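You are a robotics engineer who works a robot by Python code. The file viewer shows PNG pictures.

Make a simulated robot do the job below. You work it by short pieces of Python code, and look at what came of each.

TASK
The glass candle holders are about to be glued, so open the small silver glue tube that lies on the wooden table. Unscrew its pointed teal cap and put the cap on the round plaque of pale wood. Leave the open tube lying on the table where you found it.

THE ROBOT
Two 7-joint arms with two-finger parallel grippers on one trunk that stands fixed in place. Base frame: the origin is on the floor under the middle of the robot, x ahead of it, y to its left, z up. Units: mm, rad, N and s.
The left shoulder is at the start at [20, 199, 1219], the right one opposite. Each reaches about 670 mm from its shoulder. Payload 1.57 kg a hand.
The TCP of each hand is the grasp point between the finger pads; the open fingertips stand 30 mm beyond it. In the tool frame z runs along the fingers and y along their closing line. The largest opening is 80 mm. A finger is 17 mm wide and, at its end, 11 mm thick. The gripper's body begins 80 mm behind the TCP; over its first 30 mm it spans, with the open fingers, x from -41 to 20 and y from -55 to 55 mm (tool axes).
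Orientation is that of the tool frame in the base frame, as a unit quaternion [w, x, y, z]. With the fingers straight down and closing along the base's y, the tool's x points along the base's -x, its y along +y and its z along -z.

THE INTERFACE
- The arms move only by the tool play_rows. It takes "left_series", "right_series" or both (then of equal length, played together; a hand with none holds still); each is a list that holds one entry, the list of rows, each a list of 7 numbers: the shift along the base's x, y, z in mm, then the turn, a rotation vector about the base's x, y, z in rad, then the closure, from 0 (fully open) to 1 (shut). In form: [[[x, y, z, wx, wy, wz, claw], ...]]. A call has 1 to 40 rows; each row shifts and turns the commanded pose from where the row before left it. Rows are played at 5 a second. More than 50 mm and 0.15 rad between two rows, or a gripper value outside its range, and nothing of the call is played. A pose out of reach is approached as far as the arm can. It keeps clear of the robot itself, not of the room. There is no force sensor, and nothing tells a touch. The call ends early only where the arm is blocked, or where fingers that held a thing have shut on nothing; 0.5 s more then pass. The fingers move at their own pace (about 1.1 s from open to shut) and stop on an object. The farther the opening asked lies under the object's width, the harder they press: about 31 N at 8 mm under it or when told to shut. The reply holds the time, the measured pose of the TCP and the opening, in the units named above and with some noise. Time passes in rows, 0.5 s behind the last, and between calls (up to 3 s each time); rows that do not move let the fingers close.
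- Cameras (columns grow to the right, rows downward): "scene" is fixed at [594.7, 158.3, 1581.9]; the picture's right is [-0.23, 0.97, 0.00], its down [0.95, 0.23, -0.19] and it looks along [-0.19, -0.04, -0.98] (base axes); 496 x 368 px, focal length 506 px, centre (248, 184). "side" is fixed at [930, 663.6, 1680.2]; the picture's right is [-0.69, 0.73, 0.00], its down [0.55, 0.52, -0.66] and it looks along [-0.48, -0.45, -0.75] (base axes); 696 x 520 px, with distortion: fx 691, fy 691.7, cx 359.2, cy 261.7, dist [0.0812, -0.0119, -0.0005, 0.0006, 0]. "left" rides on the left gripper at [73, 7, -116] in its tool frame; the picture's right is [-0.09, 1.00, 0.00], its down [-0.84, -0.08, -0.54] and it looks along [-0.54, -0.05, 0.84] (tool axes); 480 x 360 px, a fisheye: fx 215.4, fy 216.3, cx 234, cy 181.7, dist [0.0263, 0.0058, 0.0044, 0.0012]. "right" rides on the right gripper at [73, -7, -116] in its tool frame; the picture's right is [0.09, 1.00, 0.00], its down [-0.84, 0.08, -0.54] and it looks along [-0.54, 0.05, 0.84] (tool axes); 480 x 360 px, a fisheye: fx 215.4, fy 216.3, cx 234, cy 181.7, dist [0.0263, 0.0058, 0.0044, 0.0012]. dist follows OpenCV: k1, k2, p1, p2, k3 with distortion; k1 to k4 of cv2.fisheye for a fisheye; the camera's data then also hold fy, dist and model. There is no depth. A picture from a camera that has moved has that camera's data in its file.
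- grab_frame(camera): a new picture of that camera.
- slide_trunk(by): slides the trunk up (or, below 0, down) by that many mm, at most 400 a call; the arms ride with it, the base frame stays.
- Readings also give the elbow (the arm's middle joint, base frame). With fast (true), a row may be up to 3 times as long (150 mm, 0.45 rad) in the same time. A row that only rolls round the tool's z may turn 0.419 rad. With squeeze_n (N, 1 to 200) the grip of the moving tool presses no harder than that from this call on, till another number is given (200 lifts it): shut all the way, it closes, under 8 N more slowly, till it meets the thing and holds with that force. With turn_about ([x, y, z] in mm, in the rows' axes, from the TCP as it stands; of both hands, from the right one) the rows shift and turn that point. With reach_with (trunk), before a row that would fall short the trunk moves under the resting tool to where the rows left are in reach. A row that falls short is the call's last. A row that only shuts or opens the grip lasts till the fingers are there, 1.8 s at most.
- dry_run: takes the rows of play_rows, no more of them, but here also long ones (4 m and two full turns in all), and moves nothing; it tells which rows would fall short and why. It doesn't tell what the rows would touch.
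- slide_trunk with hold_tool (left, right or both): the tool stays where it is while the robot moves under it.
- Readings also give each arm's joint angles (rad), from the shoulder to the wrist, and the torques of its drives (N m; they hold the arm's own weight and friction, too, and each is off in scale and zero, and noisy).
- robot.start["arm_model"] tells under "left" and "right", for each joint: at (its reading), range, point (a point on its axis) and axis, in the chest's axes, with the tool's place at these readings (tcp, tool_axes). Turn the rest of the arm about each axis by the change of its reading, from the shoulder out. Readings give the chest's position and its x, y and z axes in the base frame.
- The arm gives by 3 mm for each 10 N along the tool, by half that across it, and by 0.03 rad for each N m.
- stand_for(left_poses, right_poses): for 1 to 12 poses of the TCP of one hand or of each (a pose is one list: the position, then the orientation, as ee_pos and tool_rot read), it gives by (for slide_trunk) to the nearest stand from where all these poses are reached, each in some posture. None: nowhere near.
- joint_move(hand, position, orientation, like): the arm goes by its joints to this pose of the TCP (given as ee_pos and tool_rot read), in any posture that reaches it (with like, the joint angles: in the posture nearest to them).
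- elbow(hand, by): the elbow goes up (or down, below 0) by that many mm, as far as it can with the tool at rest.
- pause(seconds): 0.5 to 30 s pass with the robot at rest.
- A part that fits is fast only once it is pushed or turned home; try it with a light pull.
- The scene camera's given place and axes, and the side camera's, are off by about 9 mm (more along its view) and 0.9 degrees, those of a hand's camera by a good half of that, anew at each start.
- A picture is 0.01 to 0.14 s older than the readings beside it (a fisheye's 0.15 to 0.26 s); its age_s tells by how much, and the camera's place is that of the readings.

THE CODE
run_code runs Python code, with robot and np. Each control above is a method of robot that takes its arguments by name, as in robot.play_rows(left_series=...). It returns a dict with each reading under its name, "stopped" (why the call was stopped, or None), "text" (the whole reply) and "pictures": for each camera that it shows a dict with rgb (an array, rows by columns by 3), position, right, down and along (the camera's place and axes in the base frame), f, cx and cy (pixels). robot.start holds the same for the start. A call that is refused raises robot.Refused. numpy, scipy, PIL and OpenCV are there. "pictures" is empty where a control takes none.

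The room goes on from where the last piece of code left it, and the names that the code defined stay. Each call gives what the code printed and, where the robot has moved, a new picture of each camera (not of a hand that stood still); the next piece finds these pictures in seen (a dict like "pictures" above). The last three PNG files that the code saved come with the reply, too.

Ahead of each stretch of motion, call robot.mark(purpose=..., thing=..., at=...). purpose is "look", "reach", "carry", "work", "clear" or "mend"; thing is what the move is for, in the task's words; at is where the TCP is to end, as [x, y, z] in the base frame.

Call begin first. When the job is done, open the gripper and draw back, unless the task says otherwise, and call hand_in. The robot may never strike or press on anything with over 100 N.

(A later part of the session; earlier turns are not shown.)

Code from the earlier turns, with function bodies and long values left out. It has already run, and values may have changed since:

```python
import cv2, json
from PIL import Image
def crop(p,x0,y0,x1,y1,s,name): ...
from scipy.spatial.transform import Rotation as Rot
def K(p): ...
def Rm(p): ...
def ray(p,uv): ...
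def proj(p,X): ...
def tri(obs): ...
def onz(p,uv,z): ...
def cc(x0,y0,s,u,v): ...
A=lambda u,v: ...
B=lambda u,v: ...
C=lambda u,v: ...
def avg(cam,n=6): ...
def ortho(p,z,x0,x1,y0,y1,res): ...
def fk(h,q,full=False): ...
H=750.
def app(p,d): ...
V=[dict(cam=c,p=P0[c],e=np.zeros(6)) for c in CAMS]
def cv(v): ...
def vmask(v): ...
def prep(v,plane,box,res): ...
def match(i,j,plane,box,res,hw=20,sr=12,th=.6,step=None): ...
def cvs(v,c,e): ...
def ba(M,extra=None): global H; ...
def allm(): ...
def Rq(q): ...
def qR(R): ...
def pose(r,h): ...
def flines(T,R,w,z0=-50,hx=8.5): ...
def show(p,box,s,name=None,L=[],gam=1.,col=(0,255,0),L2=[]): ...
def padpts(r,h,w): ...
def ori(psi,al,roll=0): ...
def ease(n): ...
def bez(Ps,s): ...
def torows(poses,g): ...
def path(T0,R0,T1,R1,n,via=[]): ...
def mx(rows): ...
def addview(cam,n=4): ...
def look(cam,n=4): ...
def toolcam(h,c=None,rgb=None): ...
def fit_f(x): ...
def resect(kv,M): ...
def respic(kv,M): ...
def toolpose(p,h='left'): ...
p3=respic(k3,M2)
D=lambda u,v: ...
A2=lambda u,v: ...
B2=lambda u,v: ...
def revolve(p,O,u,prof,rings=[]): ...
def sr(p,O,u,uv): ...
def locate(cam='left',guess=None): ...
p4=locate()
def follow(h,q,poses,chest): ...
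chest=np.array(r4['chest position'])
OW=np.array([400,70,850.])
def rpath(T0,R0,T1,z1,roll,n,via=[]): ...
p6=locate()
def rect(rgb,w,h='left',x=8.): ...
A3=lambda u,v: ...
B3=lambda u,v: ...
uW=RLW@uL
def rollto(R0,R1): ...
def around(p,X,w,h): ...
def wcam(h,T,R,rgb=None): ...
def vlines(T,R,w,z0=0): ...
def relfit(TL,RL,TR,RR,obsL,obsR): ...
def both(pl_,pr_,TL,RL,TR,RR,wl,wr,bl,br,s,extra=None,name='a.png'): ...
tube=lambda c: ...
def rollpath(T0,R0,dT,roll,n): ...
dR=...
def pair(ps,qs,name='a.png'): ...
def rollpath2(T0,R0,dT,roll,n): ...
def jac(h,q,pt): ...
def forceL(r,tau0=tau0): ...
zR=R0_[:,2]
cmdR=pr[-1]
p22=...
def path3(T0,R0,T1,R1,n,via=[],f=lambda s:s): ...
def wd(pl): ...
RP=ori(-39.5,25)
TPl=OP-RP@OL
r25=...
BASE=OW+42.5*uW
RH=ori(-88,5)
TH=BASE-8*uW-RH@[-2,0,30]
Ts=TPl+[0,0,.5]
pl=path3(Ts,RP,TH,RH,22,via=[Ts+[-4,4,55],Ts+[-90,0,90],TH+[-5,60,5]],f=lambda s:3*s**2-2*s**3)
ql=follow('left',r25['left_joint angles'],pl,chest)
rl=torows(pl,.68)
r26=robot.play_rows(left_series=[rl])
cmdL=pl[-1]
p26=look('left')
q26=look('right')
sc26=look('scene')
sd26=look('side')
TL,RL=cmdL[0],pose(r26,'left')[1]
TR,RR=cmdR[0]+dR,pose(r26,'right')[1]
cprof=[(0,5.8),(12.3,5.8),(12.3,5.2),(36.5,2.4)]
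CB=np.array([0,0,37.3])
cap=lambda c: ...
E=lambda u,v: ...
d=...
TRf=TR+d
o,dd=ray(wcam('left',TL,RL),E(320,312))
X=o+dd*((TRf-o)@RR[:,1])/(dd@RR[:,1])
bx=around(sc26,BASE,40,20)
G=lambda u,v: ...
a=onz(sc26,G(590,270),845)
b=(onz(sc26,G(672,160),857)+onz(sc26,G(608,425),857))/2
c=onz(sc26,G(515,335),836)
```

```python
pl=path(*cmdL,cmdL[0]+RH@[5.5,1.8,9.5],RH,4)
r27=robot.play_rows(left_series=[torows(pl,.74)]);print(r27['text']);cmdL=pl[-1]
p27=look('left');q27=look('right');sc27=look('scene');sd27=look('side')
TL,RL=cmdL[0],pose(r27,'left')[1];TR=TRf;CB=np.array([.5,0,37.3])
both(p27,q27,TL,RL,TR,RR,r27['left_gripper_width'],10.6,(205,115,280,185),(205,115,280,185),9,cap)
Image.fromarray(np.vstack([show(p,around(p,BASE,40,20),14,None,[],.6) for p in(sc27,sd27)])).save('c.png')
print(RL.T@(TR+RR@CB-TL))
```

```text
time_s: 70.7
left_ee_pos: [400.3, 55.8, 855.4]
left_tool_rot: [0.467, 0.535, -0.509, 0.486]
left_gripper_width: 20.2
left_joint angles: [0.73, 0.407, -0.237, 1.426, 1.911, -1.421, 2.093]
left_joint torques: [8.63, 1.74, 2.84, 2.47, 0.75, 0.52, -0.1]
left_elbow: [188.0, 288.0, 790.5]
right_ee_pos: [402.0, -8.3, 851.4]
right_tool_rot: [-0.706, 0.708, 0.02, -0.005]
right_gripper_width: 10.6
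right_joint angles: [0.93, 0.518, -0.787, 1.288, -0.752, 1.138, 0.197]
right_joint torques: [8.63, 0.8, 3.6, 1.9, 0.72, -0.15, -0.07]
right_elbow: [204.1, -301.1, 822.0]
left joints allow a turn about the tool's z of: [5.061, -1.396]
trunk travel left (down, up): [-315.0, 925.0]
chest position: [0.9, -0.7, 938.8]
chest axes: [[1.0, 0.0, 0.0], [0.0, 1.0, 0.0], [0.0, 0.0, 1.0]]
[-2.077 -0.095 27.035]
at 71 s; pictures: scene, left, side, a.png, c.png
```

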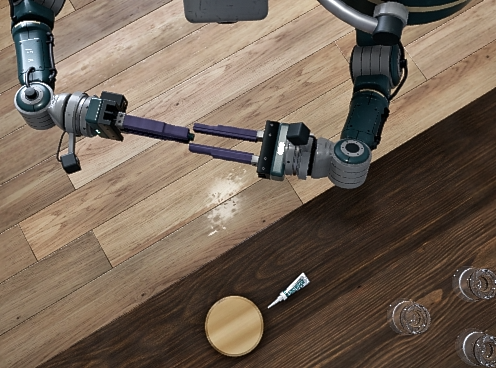

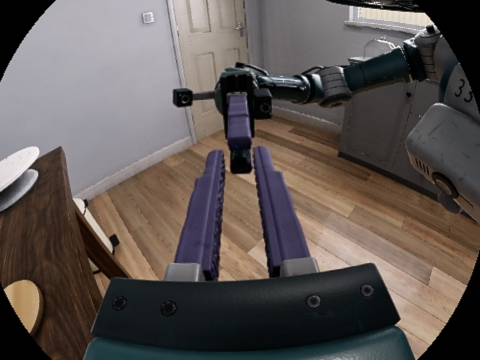

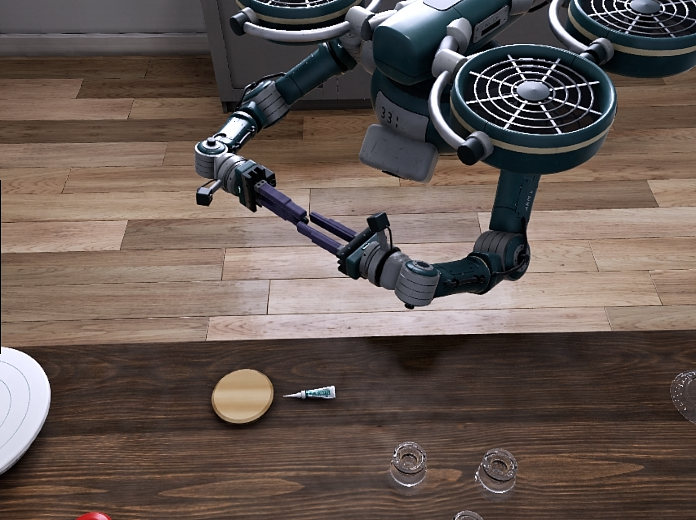

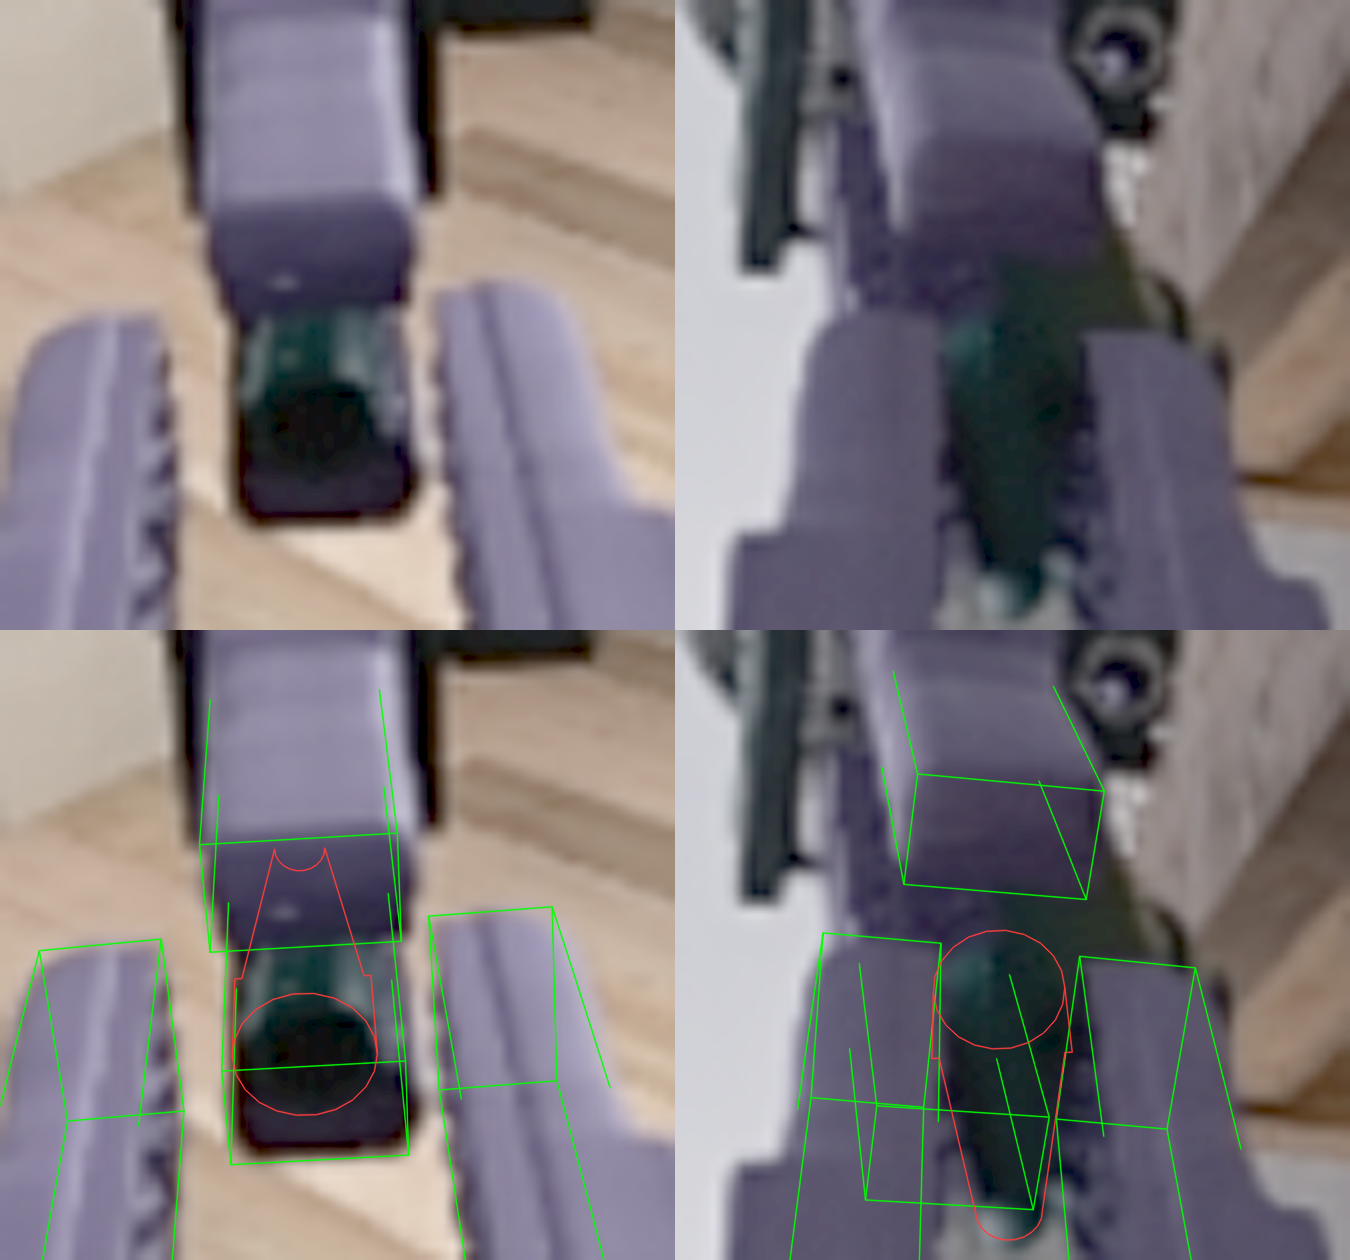

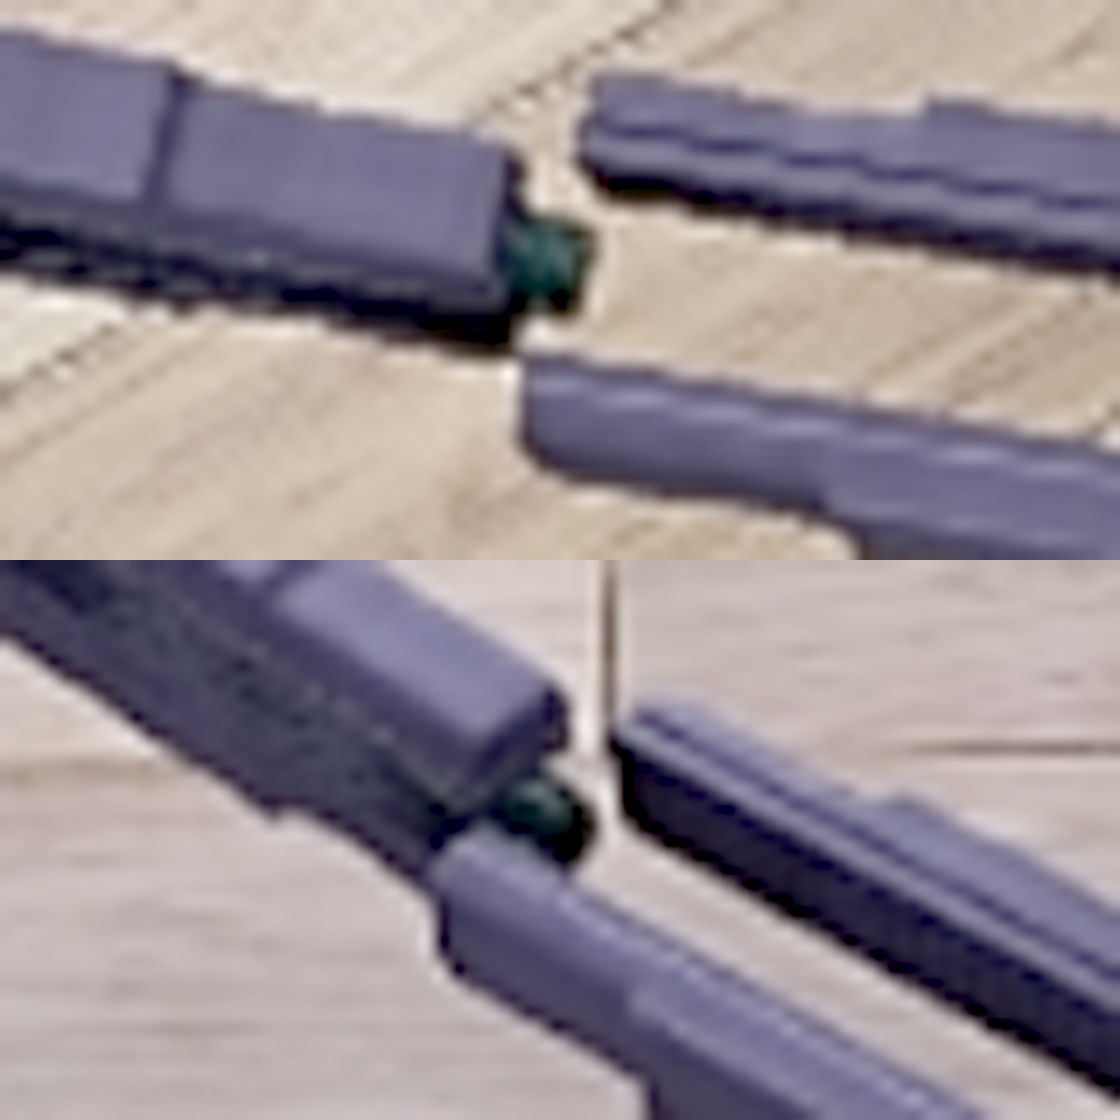

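```python
dv=3.3*uW+RH@[-.3,.3,0]
r28=robot.play_rows(left_series=[[[*map(float,dv/2),0,0,0,.74]]*2+[[0,0,0,0,0,0,1]]]);print(r28['text']);cmdL=(cmdL[0]+dv,RH)
p28=look('left');q28=look('right');sc28=look('scene');sd28=look('side')
TL=cmdL[0]
both(p28,q28,TL,RL,TR,RR,r28['left_gripper_width'],10.6,(205,115,280,185),(205,115,280,185),9,cap)
Image.fromarray(np.vstack([show(p,around(p,BASE,40,20),14,None,[],.6) for p in(sc28,sd28)])).save('c.png')
print(RL.T@(TR+RR@CB-TL))
```

```text
time_s: 72.4
left_ee_pos: [399.6, 52.1, 857.1]
left_tool_rot: [0.468, 0.534, -0.509, 0.486]
left_gripper_width: 11.0
left_joint angles: [0.73, 0.401, -0.241, 1.428, 1.906, -1.415, 2.094]
left_joint torques: [8.74, 1.84, 2.75, 2.7, 0.71, 0.67, -0.07]
left_elbow: [187.1, 287.1, 788.5]
right_ee_pos: [402.1, -8.3, 851.5]
right_tool_rot: [-0.706, 0.708, 0.02, -0.005]
right_gripper_width: 10.5
right_joint angles: [0.929, 0.518, -0.787, 1.288, -0.752, 1.136, 0.197]
right_joint torques: [8.3, 1.06, 3.58, 2.11, 0.68, -0.04, -0.12]
right_elbow: [207.8, -302.6, 824.9]
left joints allow a turn about the tool's z of: [5.061, -1.396]
trunk travel left (down, up): [-315.0, 925.0]
chest position: [0.9, -0.7, 938.8]
chest axes: [[1.0, 0.0, 0.0], [0.0, 1.0, 0.0], [0.0, 0.0, 1.0]]
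[-2.075 -0.428 23.75 ]
at 72 s; pictures: scene, left, side, a.png, c.png
```

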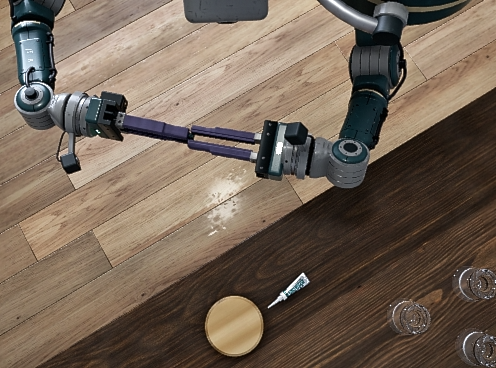

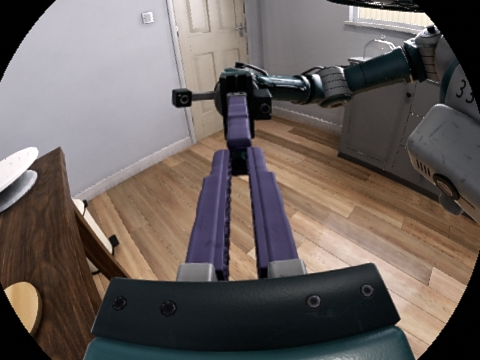

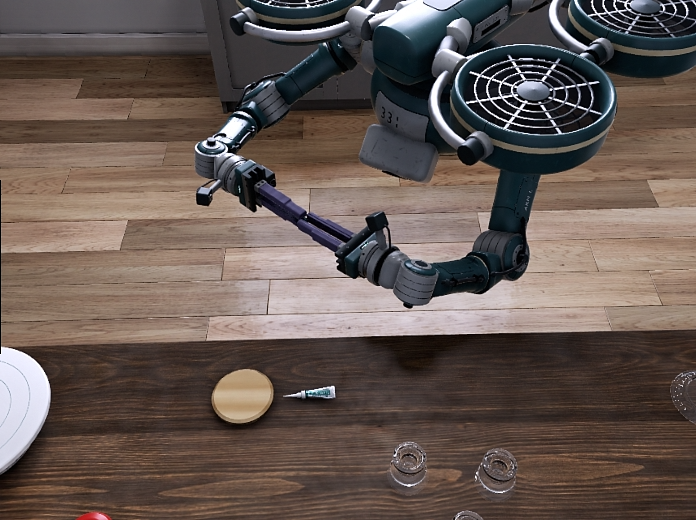

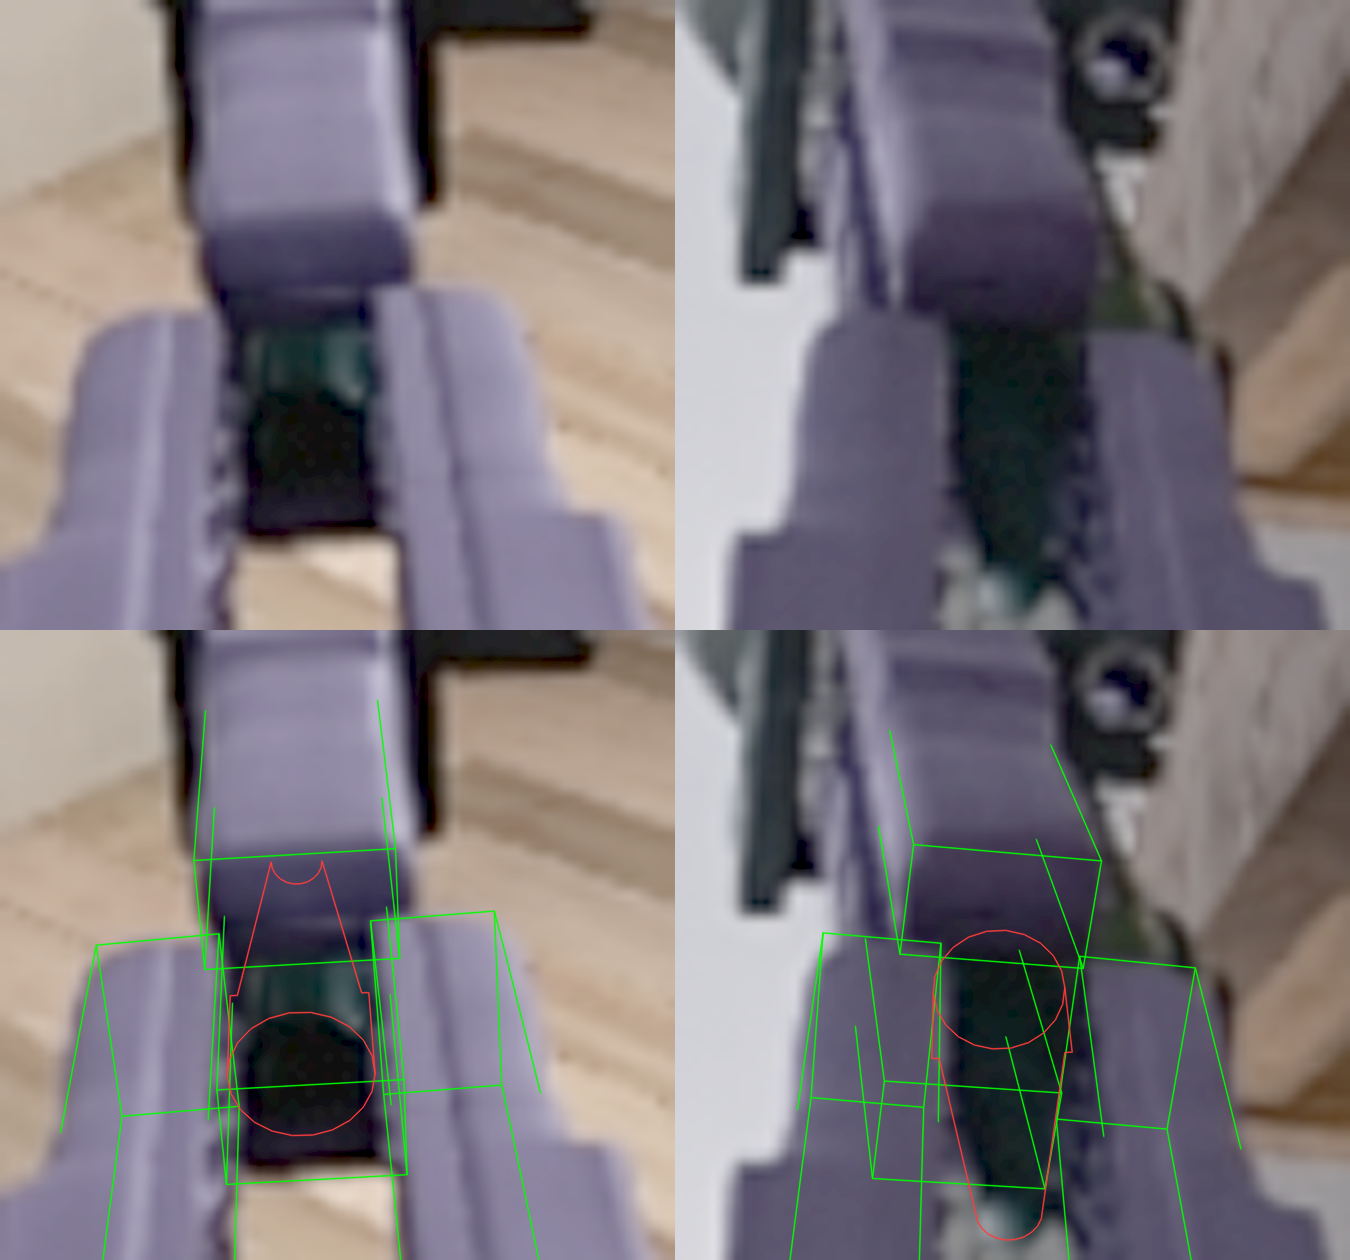

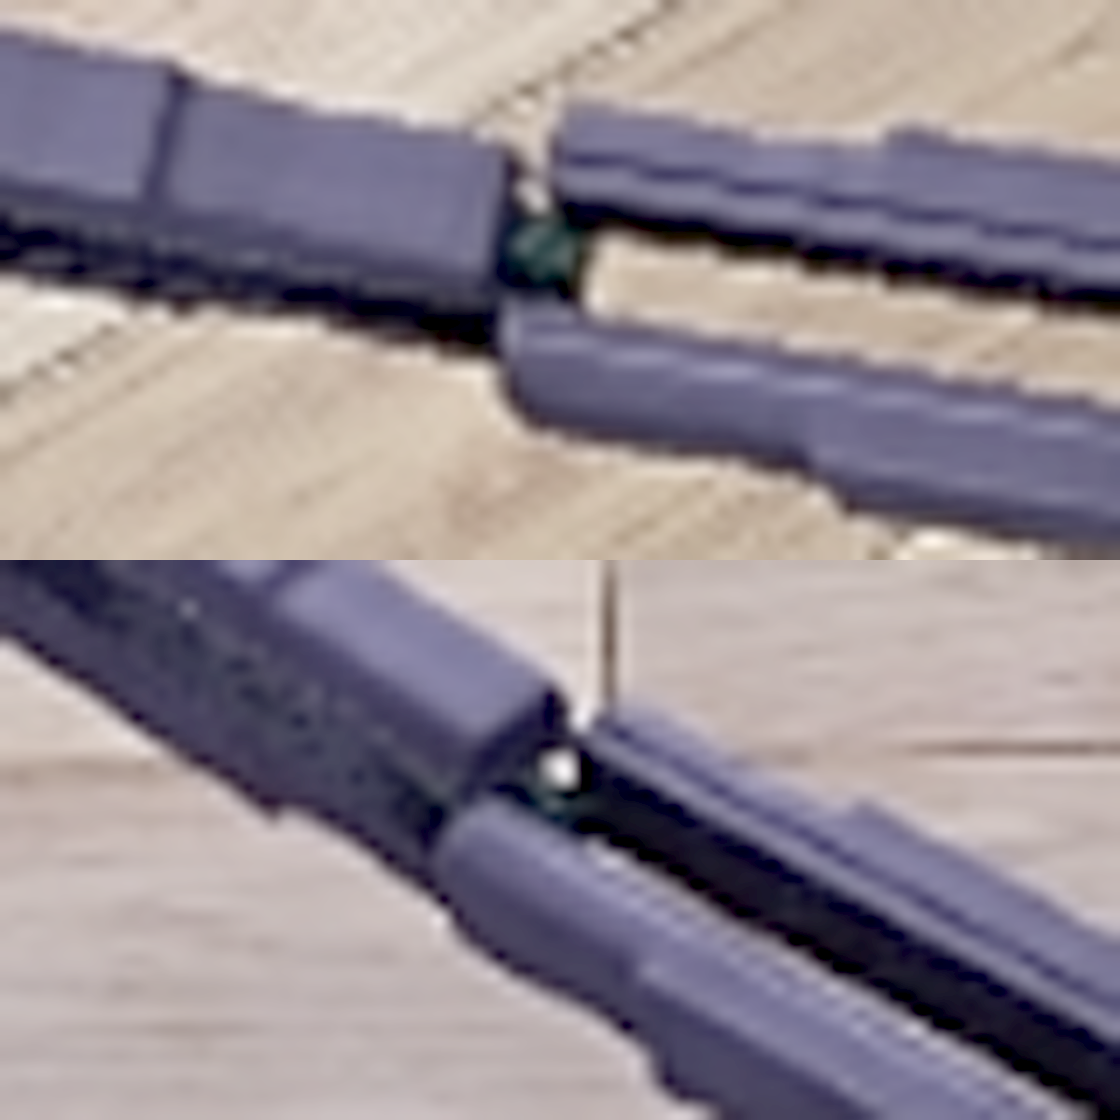

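```python
robot.mark(purpose='clear',thing='teal cap',at=[float(v) for v in cmdR[0].round()])
r29=robot.play_rows(right_series=[[[0,0,0,0,0,0,.75]]*3]);print(r29['text'])
p29=look('left');q29=look('right');sc29=look('scene');sd29=look('side')
both(p29,q29,TL,RL,TR,RR,r29['left_gripper_width'],r29['right_gripper_width'],(205,115,280,185),(205,120,280,190),9,cap)
```

```text
time_s: 73.6
left_ee_pos: [399.6, 52.0, 857.1]
left_tool_rot: [0.468, 0.535, -0.51, 0.485]
left_gripper_width: 11.0
left_joint angles: [0.73, 0.401, -0.243, 1.428, 1.906, -1.415, 2.096]
left_joint torques: [8.88, 1.71, 2.66, 2.6, 0.72, 0.56, -0.07]
left_elbow: [187.1, 287.1, 788.5]
right_ee_pos: [402.1, -8.3, 851.5]
right_tool_rot: [-0.706, 0.708, 0.02, -0.005]
right_gripper_width: 19.9
right_joint angles: [0.929, 0.518, -0.787, 1.288, -0.752, 1.136, 0.197]
right_joint torques: [8.67, 0.78, 3.81, 2.08, 0.7, -0.16, -0.07]
right_elbow: [205.0, -302.2, 823.5]
right joints allow a turn about the tool's z of: [3.491, -3.316]
trunk travel left (down, up): [-315.0, 925.0]
chest position: [0.9, -0.7, 938.8]
chest axes: [[1.0, 0.0, 0.0], [0.0, 1.0, 0.0], [0.0, 0.0, 1.0]]
at 74 s; pictures: scene, right, side, a.png
```

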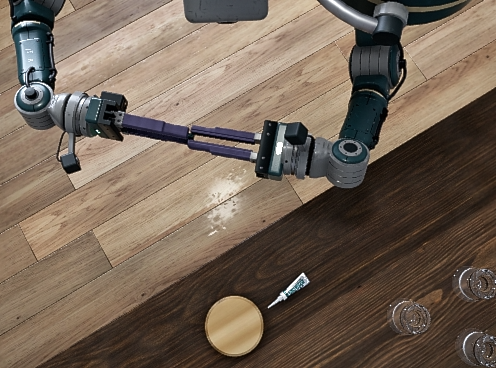

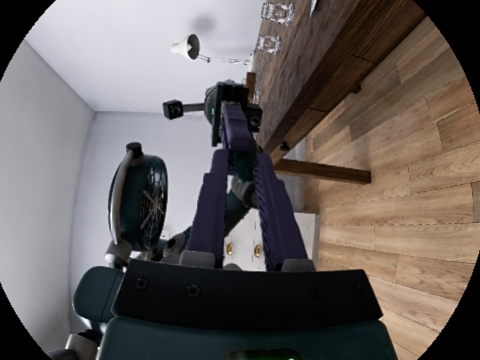

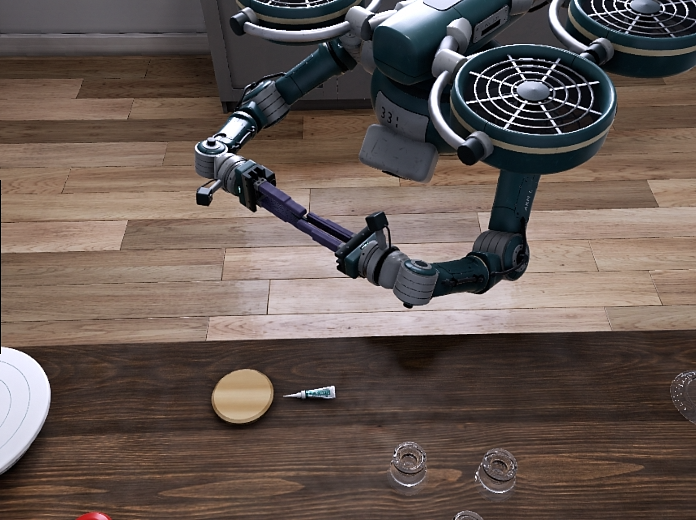

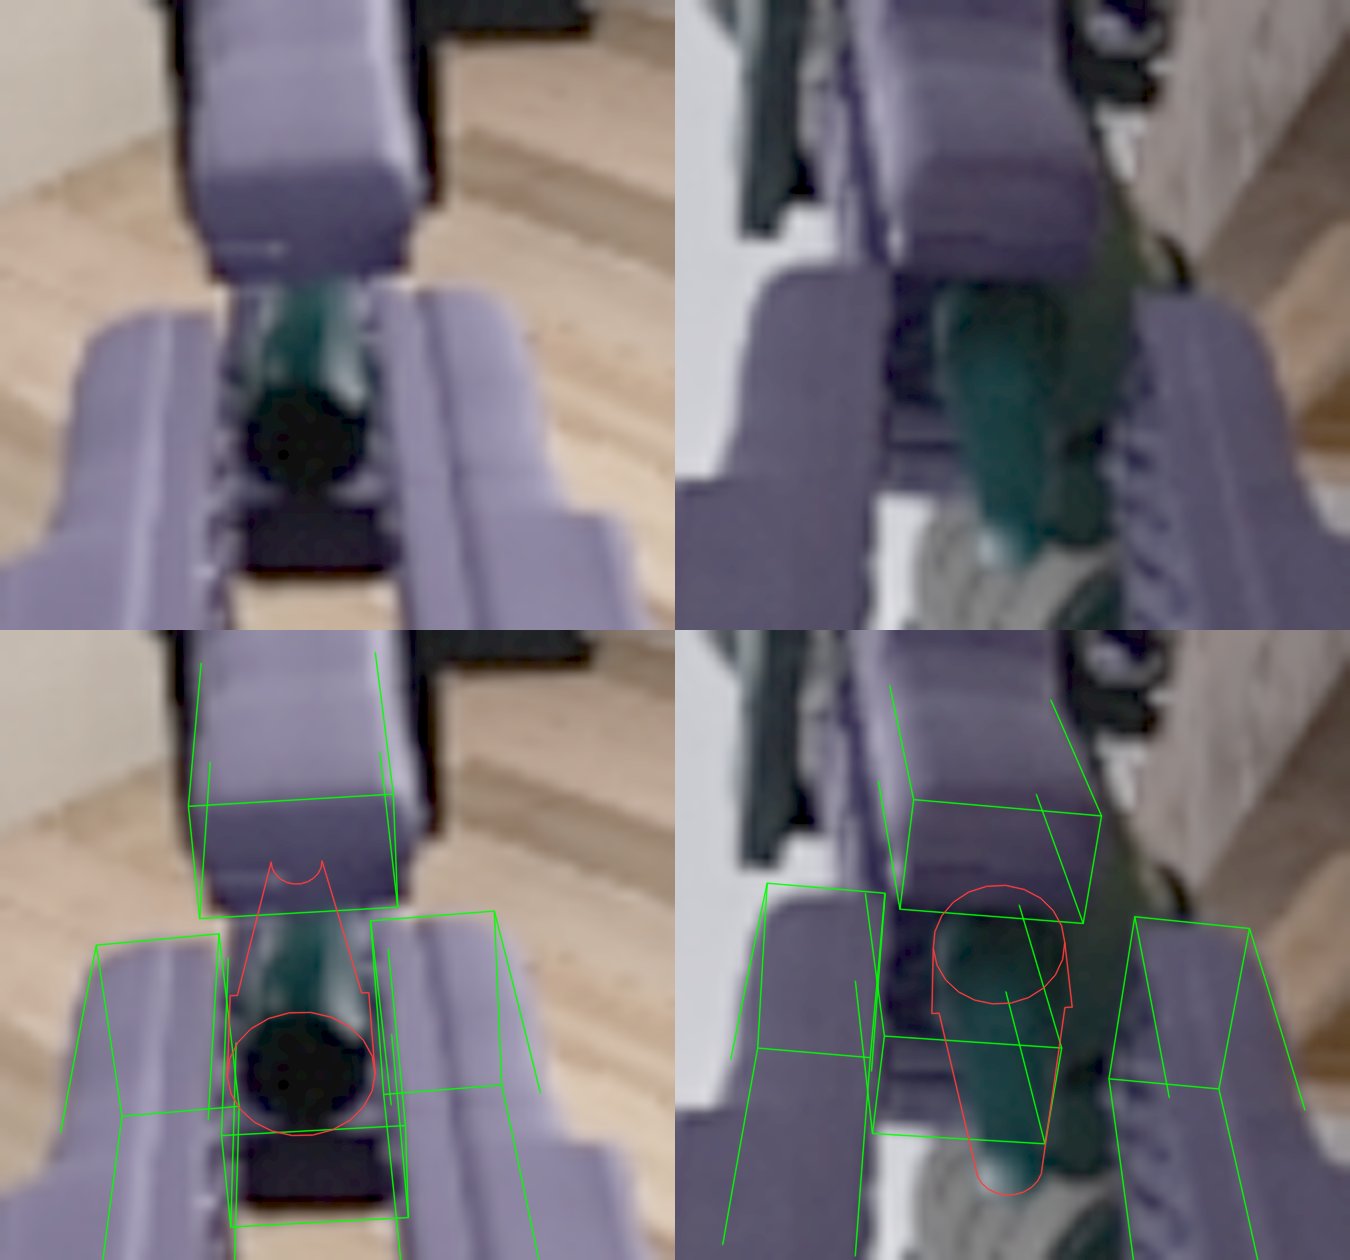

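```python
vs=[cv(V[0]),cv(V[1]),p3,p4,p6,p22,cv(V[2]),cv(V[3])]
def patch(p,z):
    g=np.log(ortho(p,z,638,688,129,179,.5).astype(float)[...,2]+5);g=cv2.GaussianBlur(g,(0,0),2);g-=g.mean();return g/np.linalg.norm(g)
zs=np.arange(752,770,.25)
for i,j in[(0,1),(1,2),(1,3),(1,4),(1,5),(1,6),(1,7),(0,7),(3,7),(3,6)]:
    c=[(patch(vs[i],z)*patch(vs[j],z)).sum() for z in zs];print(i,j,zs[np.argmax(c)],round(max(c),3))
def circ(x,y,z,r): return [[x+r*np.cos(t),y+r*np.sin(t),z] for t in np.linspace(0,2*np.pi,60)]
L=[circ(663.3,154.5,760.5,42),circ(663.3,154.5,757,46),circ(663.3,154.5,751.2,46)]
Image.fromarray(np.vstack([show(p4,(190,55,300,130),9,None,l,.6) for l in([],L)])).save('a.png')
CBL=np.array([-2.3,0,24.4]);cuL=RH.T@uW;print(cuL)
RF=ori(-8,17);ZP=760.5
tipL=CBL+35.5*cuL
TF=np.array([660,155,0])-RF@(CBL+16*cuL);TF[2]=ZP+2.5-(RF@tipL)[2];print(TF,wd([(TF,RF)]),(TF+RF@[-41,0,-80])[2]-H,(TF+RF@[-8.5,0,30])[2]-ZP)
T0c=np.array([399.6,51,859.]);N=22
pl=path3(T0c,RH,TF+[-3,0,11],RF,N,via=[T0c+[10,45,0],np.array([560,150,850.]),TF+[-20,0,55]],f=lambda s:s**1.15);print(wd(pl))
print(min((T+R@[-41,0,-80])[2]-H for T,R in pl))
ql=follow('left',r29['left_joint angles'],pl,chest);print(ql.min(0),ql.max(0));print(np.array([np.r_[fk('left',q,1)[2][3]+chest,fk('left',q,1)[2][5]+chest] for q in ql[::3]]).round())
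pr=rollpath(*cmdR,-60*zR,0,8);pr+=[pr[-1]]*(N-8)
rl=torows(pl,1);rr_=torows(pr,np.r_[np.linspace(.65,0,7),np.zeros(N-7)]);print(mx(rl),mx(rr_));d=robot.dry_run(left_series=[rl],right_series=[rr_]);print(d['text'])
```

```text
0 1 763.25 0.997
1 2 763.25 0.979
1 3 763.25 0.982
1 4 763.25 0.981
1 5 763.25 0.98
1 6 763.0 0.994
1 7 763.25 0.989
0 7 763.25 0.985
3 7 763.0 0.992
3 6 762.75 0.99
[0.087 0.    0.996]
[622.061 160.332 779.714] [415.] 12.672266936863707 2.314493990612391
[382. 382. 381. 379. 377. 376. 377. 381. 385. 389. 393. 397. 400. 402. 403. 403. 404. 404. 405. 407. 408. 409. 410.]
23.672266936863707
[ 0.701  0.155 -0.364  1.196  0.207 -1.419  2.094] [ 0.843  0.485 -0.188  1.473  1.91  -0.669  3.274]
[[189. 285. 791. 392. 260. 877.]
 [184. 291. 790. 387. 268. 878.]
 [179. 303. 792. 382. 289. 881.]
 [185. 305. 801. 391. 301. 883.]
 [195. 299. 808. 405. 292. 882.]
 [203. 286. 809. 414. 261. 876.]
 [208. 255. 800. 418. 216. 863.]
 [209. 230. 794. 420. 190. 853.]]
(22, np.float64(21.641062938002328), np.float64(0.09529111805576919)) (22, np.float64(10.000000000000005), np.float64(0.0))
every row is in reach
at 74 s; pictures: scene, side, a.png
```

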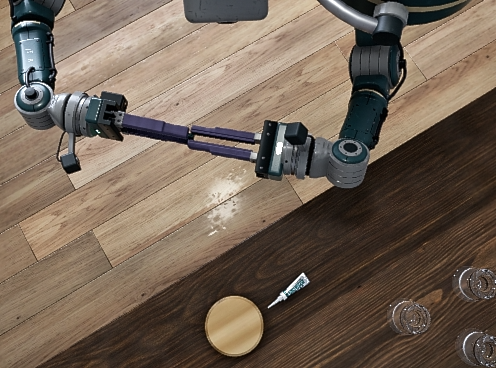

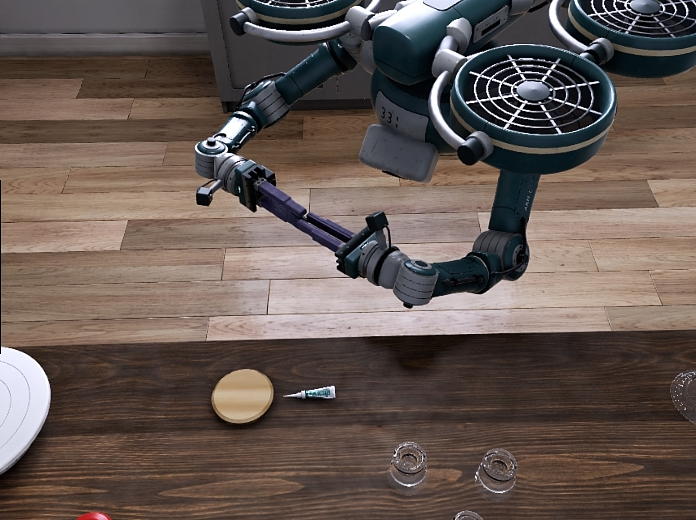

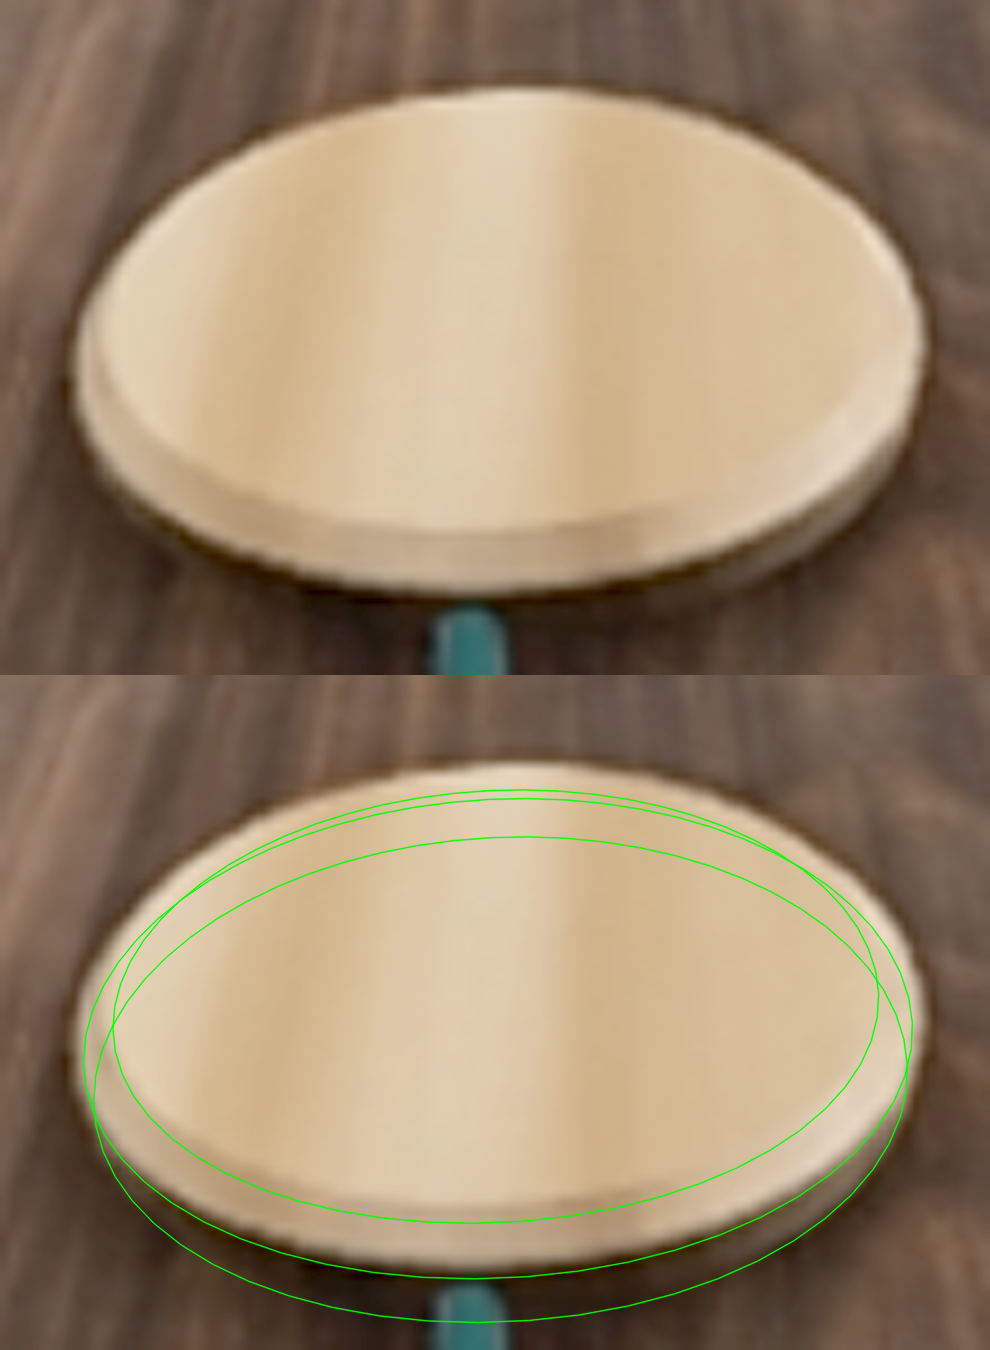

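```python
RF=ori(-20,17);ZP=763.2
TF=np.array([662,155,0])-RF@(CBL+16*cuL);TF[2]=ZP+2.5-(RF@tipL)[2];print(TF,(TF+RF@[-41,0,-80])[2]-H,(TF+RF@[-8.5,0,30])[2]-ZP)
N=20
pl=path3(T0c,RH,TF+[-3,1,11],RF,N,via=[T0c+[8,50,0],np.array([560,165,850.]),TF+[-20,3,55]],f=lambda s:s**1.1);print(wd(pl))
ql=follow('left',r29['left_joint angles'],pl,chest);print(ql.min(0),ql.max(0))
pr=rollpath(*cmdR,-60*zR,0,8);pr+=[pr[-1]]*(N-8)
print(np.array([RR.T@(a[0]+a[1]@tipL-T0c-RH@tipL-(b[0]-pr[0][0])) for a,b in zip(pl[:6],pr)]))
rl=torows(pl,1);rr_=torows(pr,np.r_[np.linspace(.65,0,7),np.zeros(N-7)]);print(mx(rl),mx(rr_));d=robot.dry_run(left_series=[rl],right_series=[rr_]);print(d['text'])
if d['text'].startswith('every row') and ql[:,6].max()<2.95 and wd(pl).max()<452:
    robot.mark(purpose='carry',thing='teal cap',at=[float(v) for v in TF.round()])
    r30=robot.play_rows(left_series=[rl],right_series=[rr_]);print(r30['text']);cmdL=pl[-1];cmdR=pr[-1]
    p30=locate();T30,R30=toolpose(p30);print(T30,cmdL[0],Rot.from_matrix(R30@RF.T).as_rotvec(),'tip over plaque',(T30+R30@tipL)[2]-2.5-ZP)
    sc30=look('scene');sd30=look('side')
    capL=lambda c,T,R:revolve(c,T+R@CBL,R@cuL,cprof,[(0,5.8),(0,-5.8),(36.5,2.4)])
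    show(p30,(180,90,300,210),8,'a.png',[],.6,L2=capL(p30,T30,R30))
    Image.fromarray(np.vstack([show(p,around(p,[655,155,770],45,25),12,None,vlines(T30,R30,11),.7,L2=capL(p,T30,R30)) for p in(sc30,sd30)])).save('c.png')
```

```text
[625.999 168.103 782.414] 15.372266936863753 2.314493990612391
[382. 382. 380. 378. 377. 379. 384. 391. 399. 407. 414. 420. 424. 427. 428. 427. 426. 425. 425. 425. 425.]
[ 0.707  0.316 -0.408  1.011  0.826 -1.419  2.094] [ 0.948  0.49  -0.185  1.464  1.91  -0.595  2.844]
[[-0.    -0.     0.   ]
 [ 0.581  0.046  3.831]
 [ 2.937  0.253 15.363]
 [ 8.413  0.765 32.188]
 [18.787  1.781 51.894]
 [35.833  3.54  74.463]]
(20, np.float64(24.701307920151528), np.float64(0.08626887862216594)) (20, np.float64(10.000000000000005), np.float64(0.0))
every row is in reach
time_s: 78.0
left_ee_pos: [623.9, 170.8, 790.9]
left_tool_rot: [0.101, 0.792, -0.134, 0.586]
left_gripper_width: 11.0
left_joint angles: [0.897, 0.295, -0.37, 1.044, 0.798, -0.599, 2.833]
left_joint torques: [11.19, 0.86, 2.67, 3.37, 0.07, 0.99, -0.08]
left_elbow: [217.5, 260.9, 812.7]
right_ee_pos: [402.8, -67.8, 850.9]
right_tool_rot: [-0.706, 0.708, 0.02, -0.004]
right_gripper_width: 79.9
right_joint angles: [0.918, 0.628, -0.726, 1.216, -0.684, 1.299, 0.148]
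right_joint torques: [8.45, 1.54, 3.54, 1.8, 0.77, -0.09, -0.09]
right_elbow: [193.1, -324.8, 829.2]
left joints allow a turn about the tool's z of: [6.283, -1.745]
right joints allow a turn about the tool's z of: [3.491, -3.316]
trunk travel left (down, up): [-315.0, 925.0]
chest position: [1.0, -0.8, 938.8]
chest axes: [[1.0, 0.0, 0.0001], [0.0, 1.0, -0.0001], [-0.0001, 0.0001, 1.0]]
matches 238
[621.743 169.404 793.383] [622.999 169.103 793.414] [ 0.    -0.002  0.003] tip over plaque 11.063438988940902
at 78 s; pictures: scene, right, left, side, a.png, c.png
```

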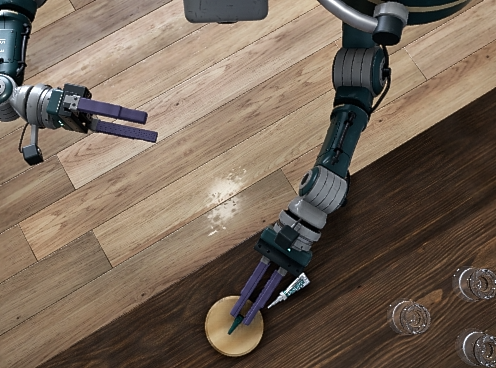

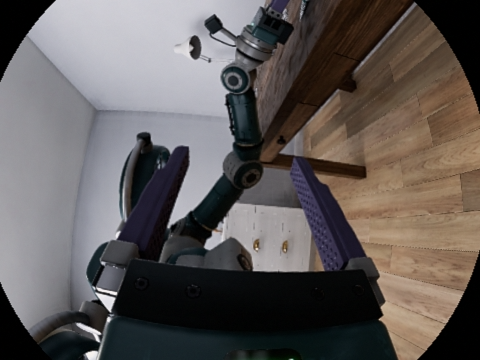

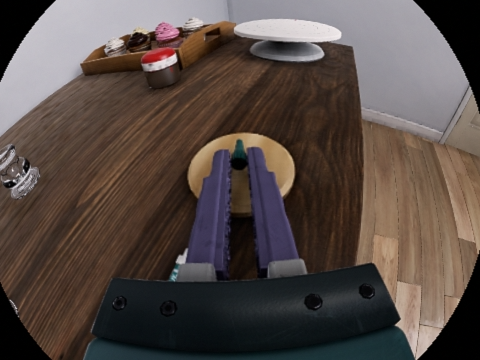

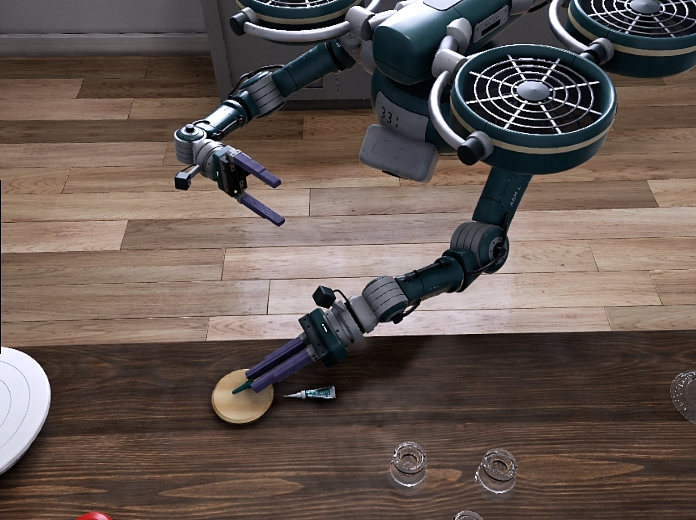

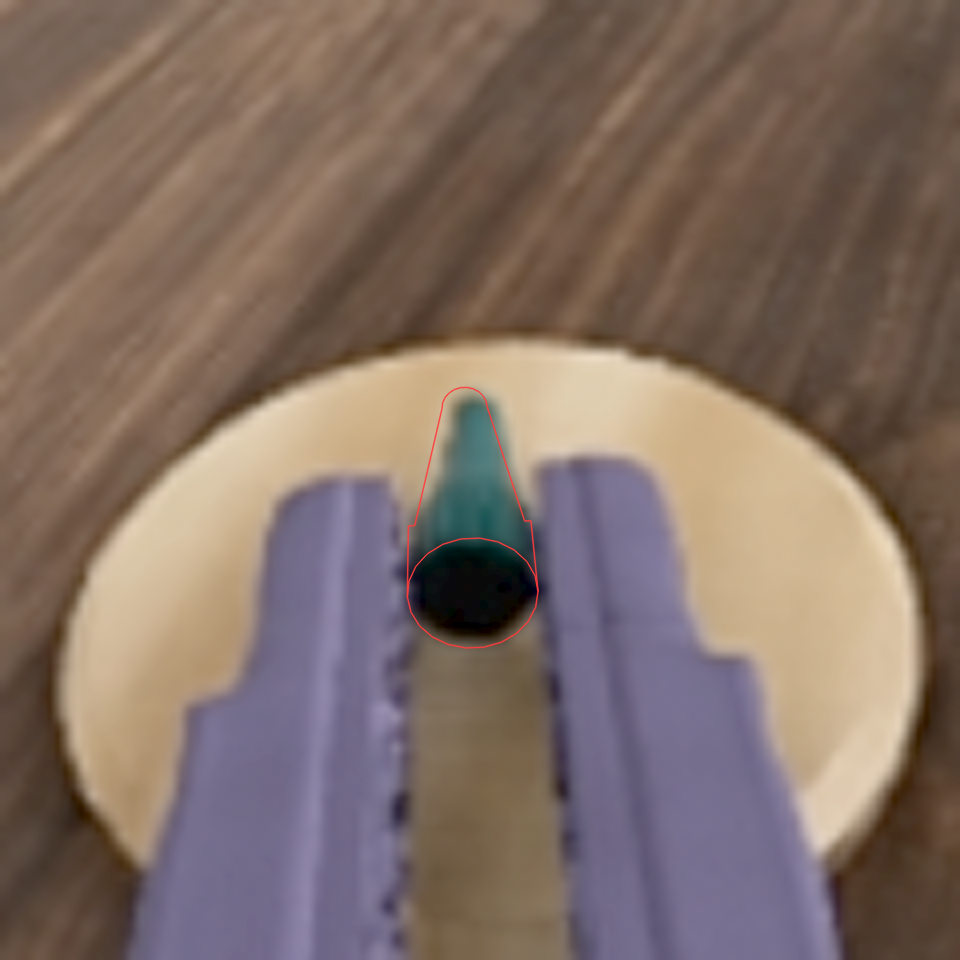

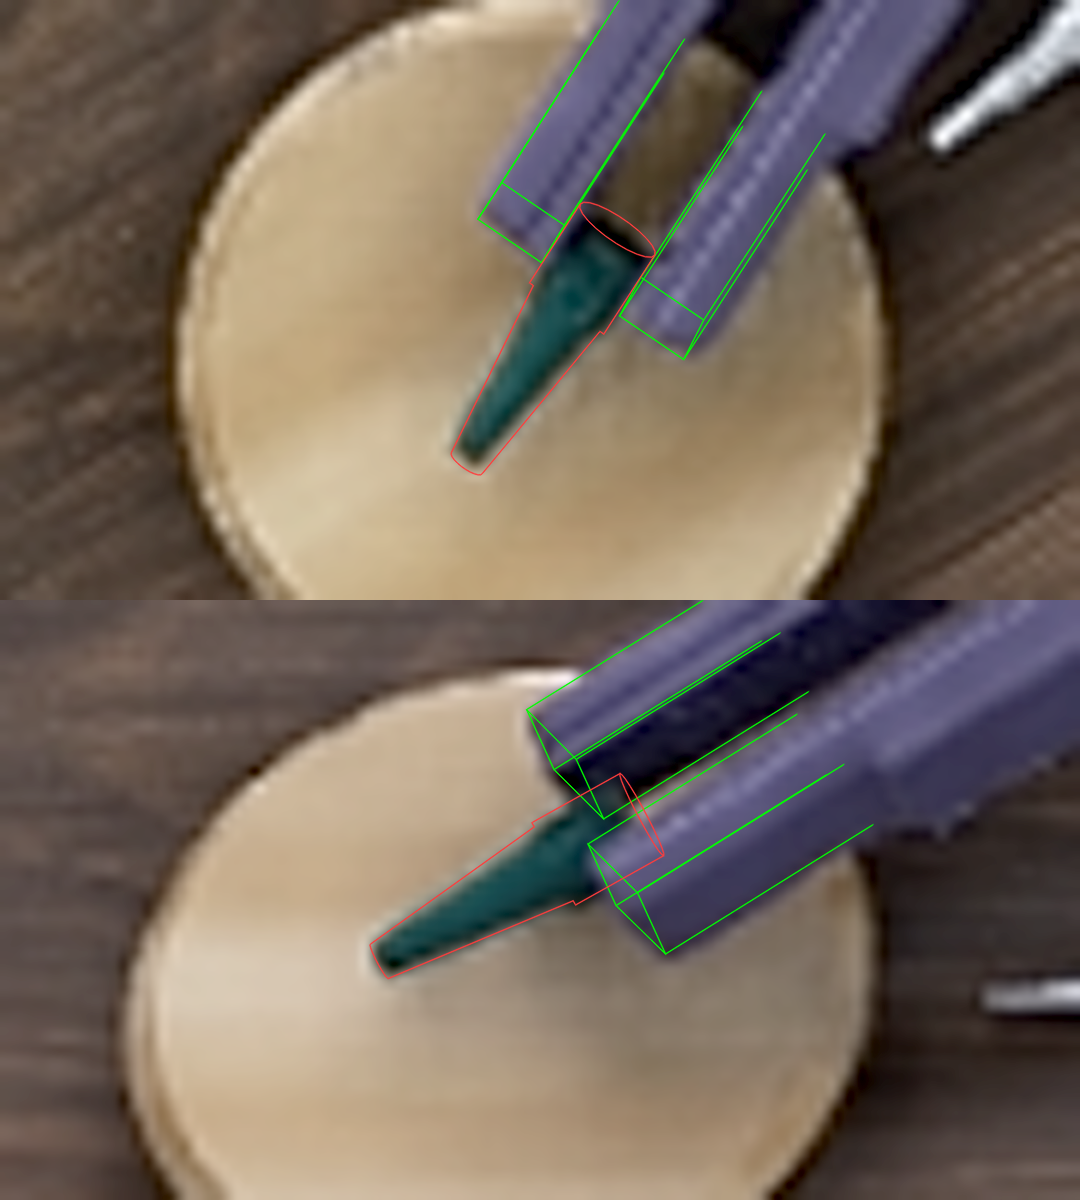

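```python
RF2=ori(-20,15.5)
TF2=np.array([662,155,0])-RF2@(CBL+16*cuL);TF2[2]=ZP+1.5-(RF2@[-8.5,0,30])[2];print(TF2,(TF2+RF2@[-41,0,-80])[2]-H,(TF2+RF2@tipL)[2]-2.5-ZP)
pl=path(T30,RF,TF2,RF2,5)
r31=robot.play_rows(left_series=[torows(pl,1)]);print(r31['text']);cmdL=pl[-1]
p31=locate();T31,R31=toolpose(p31);print(T31,'tip',(T31+R31@tipL)[2]-2.5-ZP,'corner',(T31+R31@[-8.5,0,30])[2]-ZP)
sc31=look('scene');sd31=look('side')
show(p31,(180,90,300,210),8,'a.png',[],.6,L2=capL(p31,T31,R31))
Image.fromarray(np.vstack([show(p,around(p,[655,155,770],45,25),12,None,[],.7) for p in(sc31,sd31)])).save('c.png')
```

```text
[625.7   168.212 780.908] 11.555021634876994 0.0016825609604893543
time_s: 79.5
left_ee_pos: [626.4, 169.5, 778.1]
left_tool_rot: [0.103, 0.787, -0.135, 0.594]
left_gripper_width: 11.1
left_joint angles: [0.88, 0.25, -0.305, 0.979, 0.836, -0.555, 2.704]
left_joint torques: [10.27, 0.87, 2.19, 3.87, 0.1, 0.7, -0.05]
left_elbow: [216.8, 252.3, 811.9]
right_ee_pos: [402.8, -67.7, 850.9]
right_tool_rot: [-0.706, 0.708, 0.02, -0.004]
right_gripper_width: 79.9
right_joint angles: [0.916, 0.628, -0.726, 1.216, -0.684, 1.299, 0.148]
right_joint torques: [8.51, 1.63, 3.55, 1.76, 0.76, -0.12, -0.06]
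right_elbow: [193.1, -324.8, 829.2]
left joints allow a turn about the tool's z of: [6.283, -2.094]
trunk travel left (down, up): [-315.0, 925.0]
chest position: [1.0, -0.7, 939.0]
chest axes: [[1.0, 0.0, 0.0001], [0.0, 1.0, 0.0], [-0.0001, 0.0, 1.0]]
matches 234
[625.791 168.593 780.486] tip -0.7800113211154667 corner 0.9125382656236525
at 79 s; pictures: scene, left, side, a.png, c.png
```

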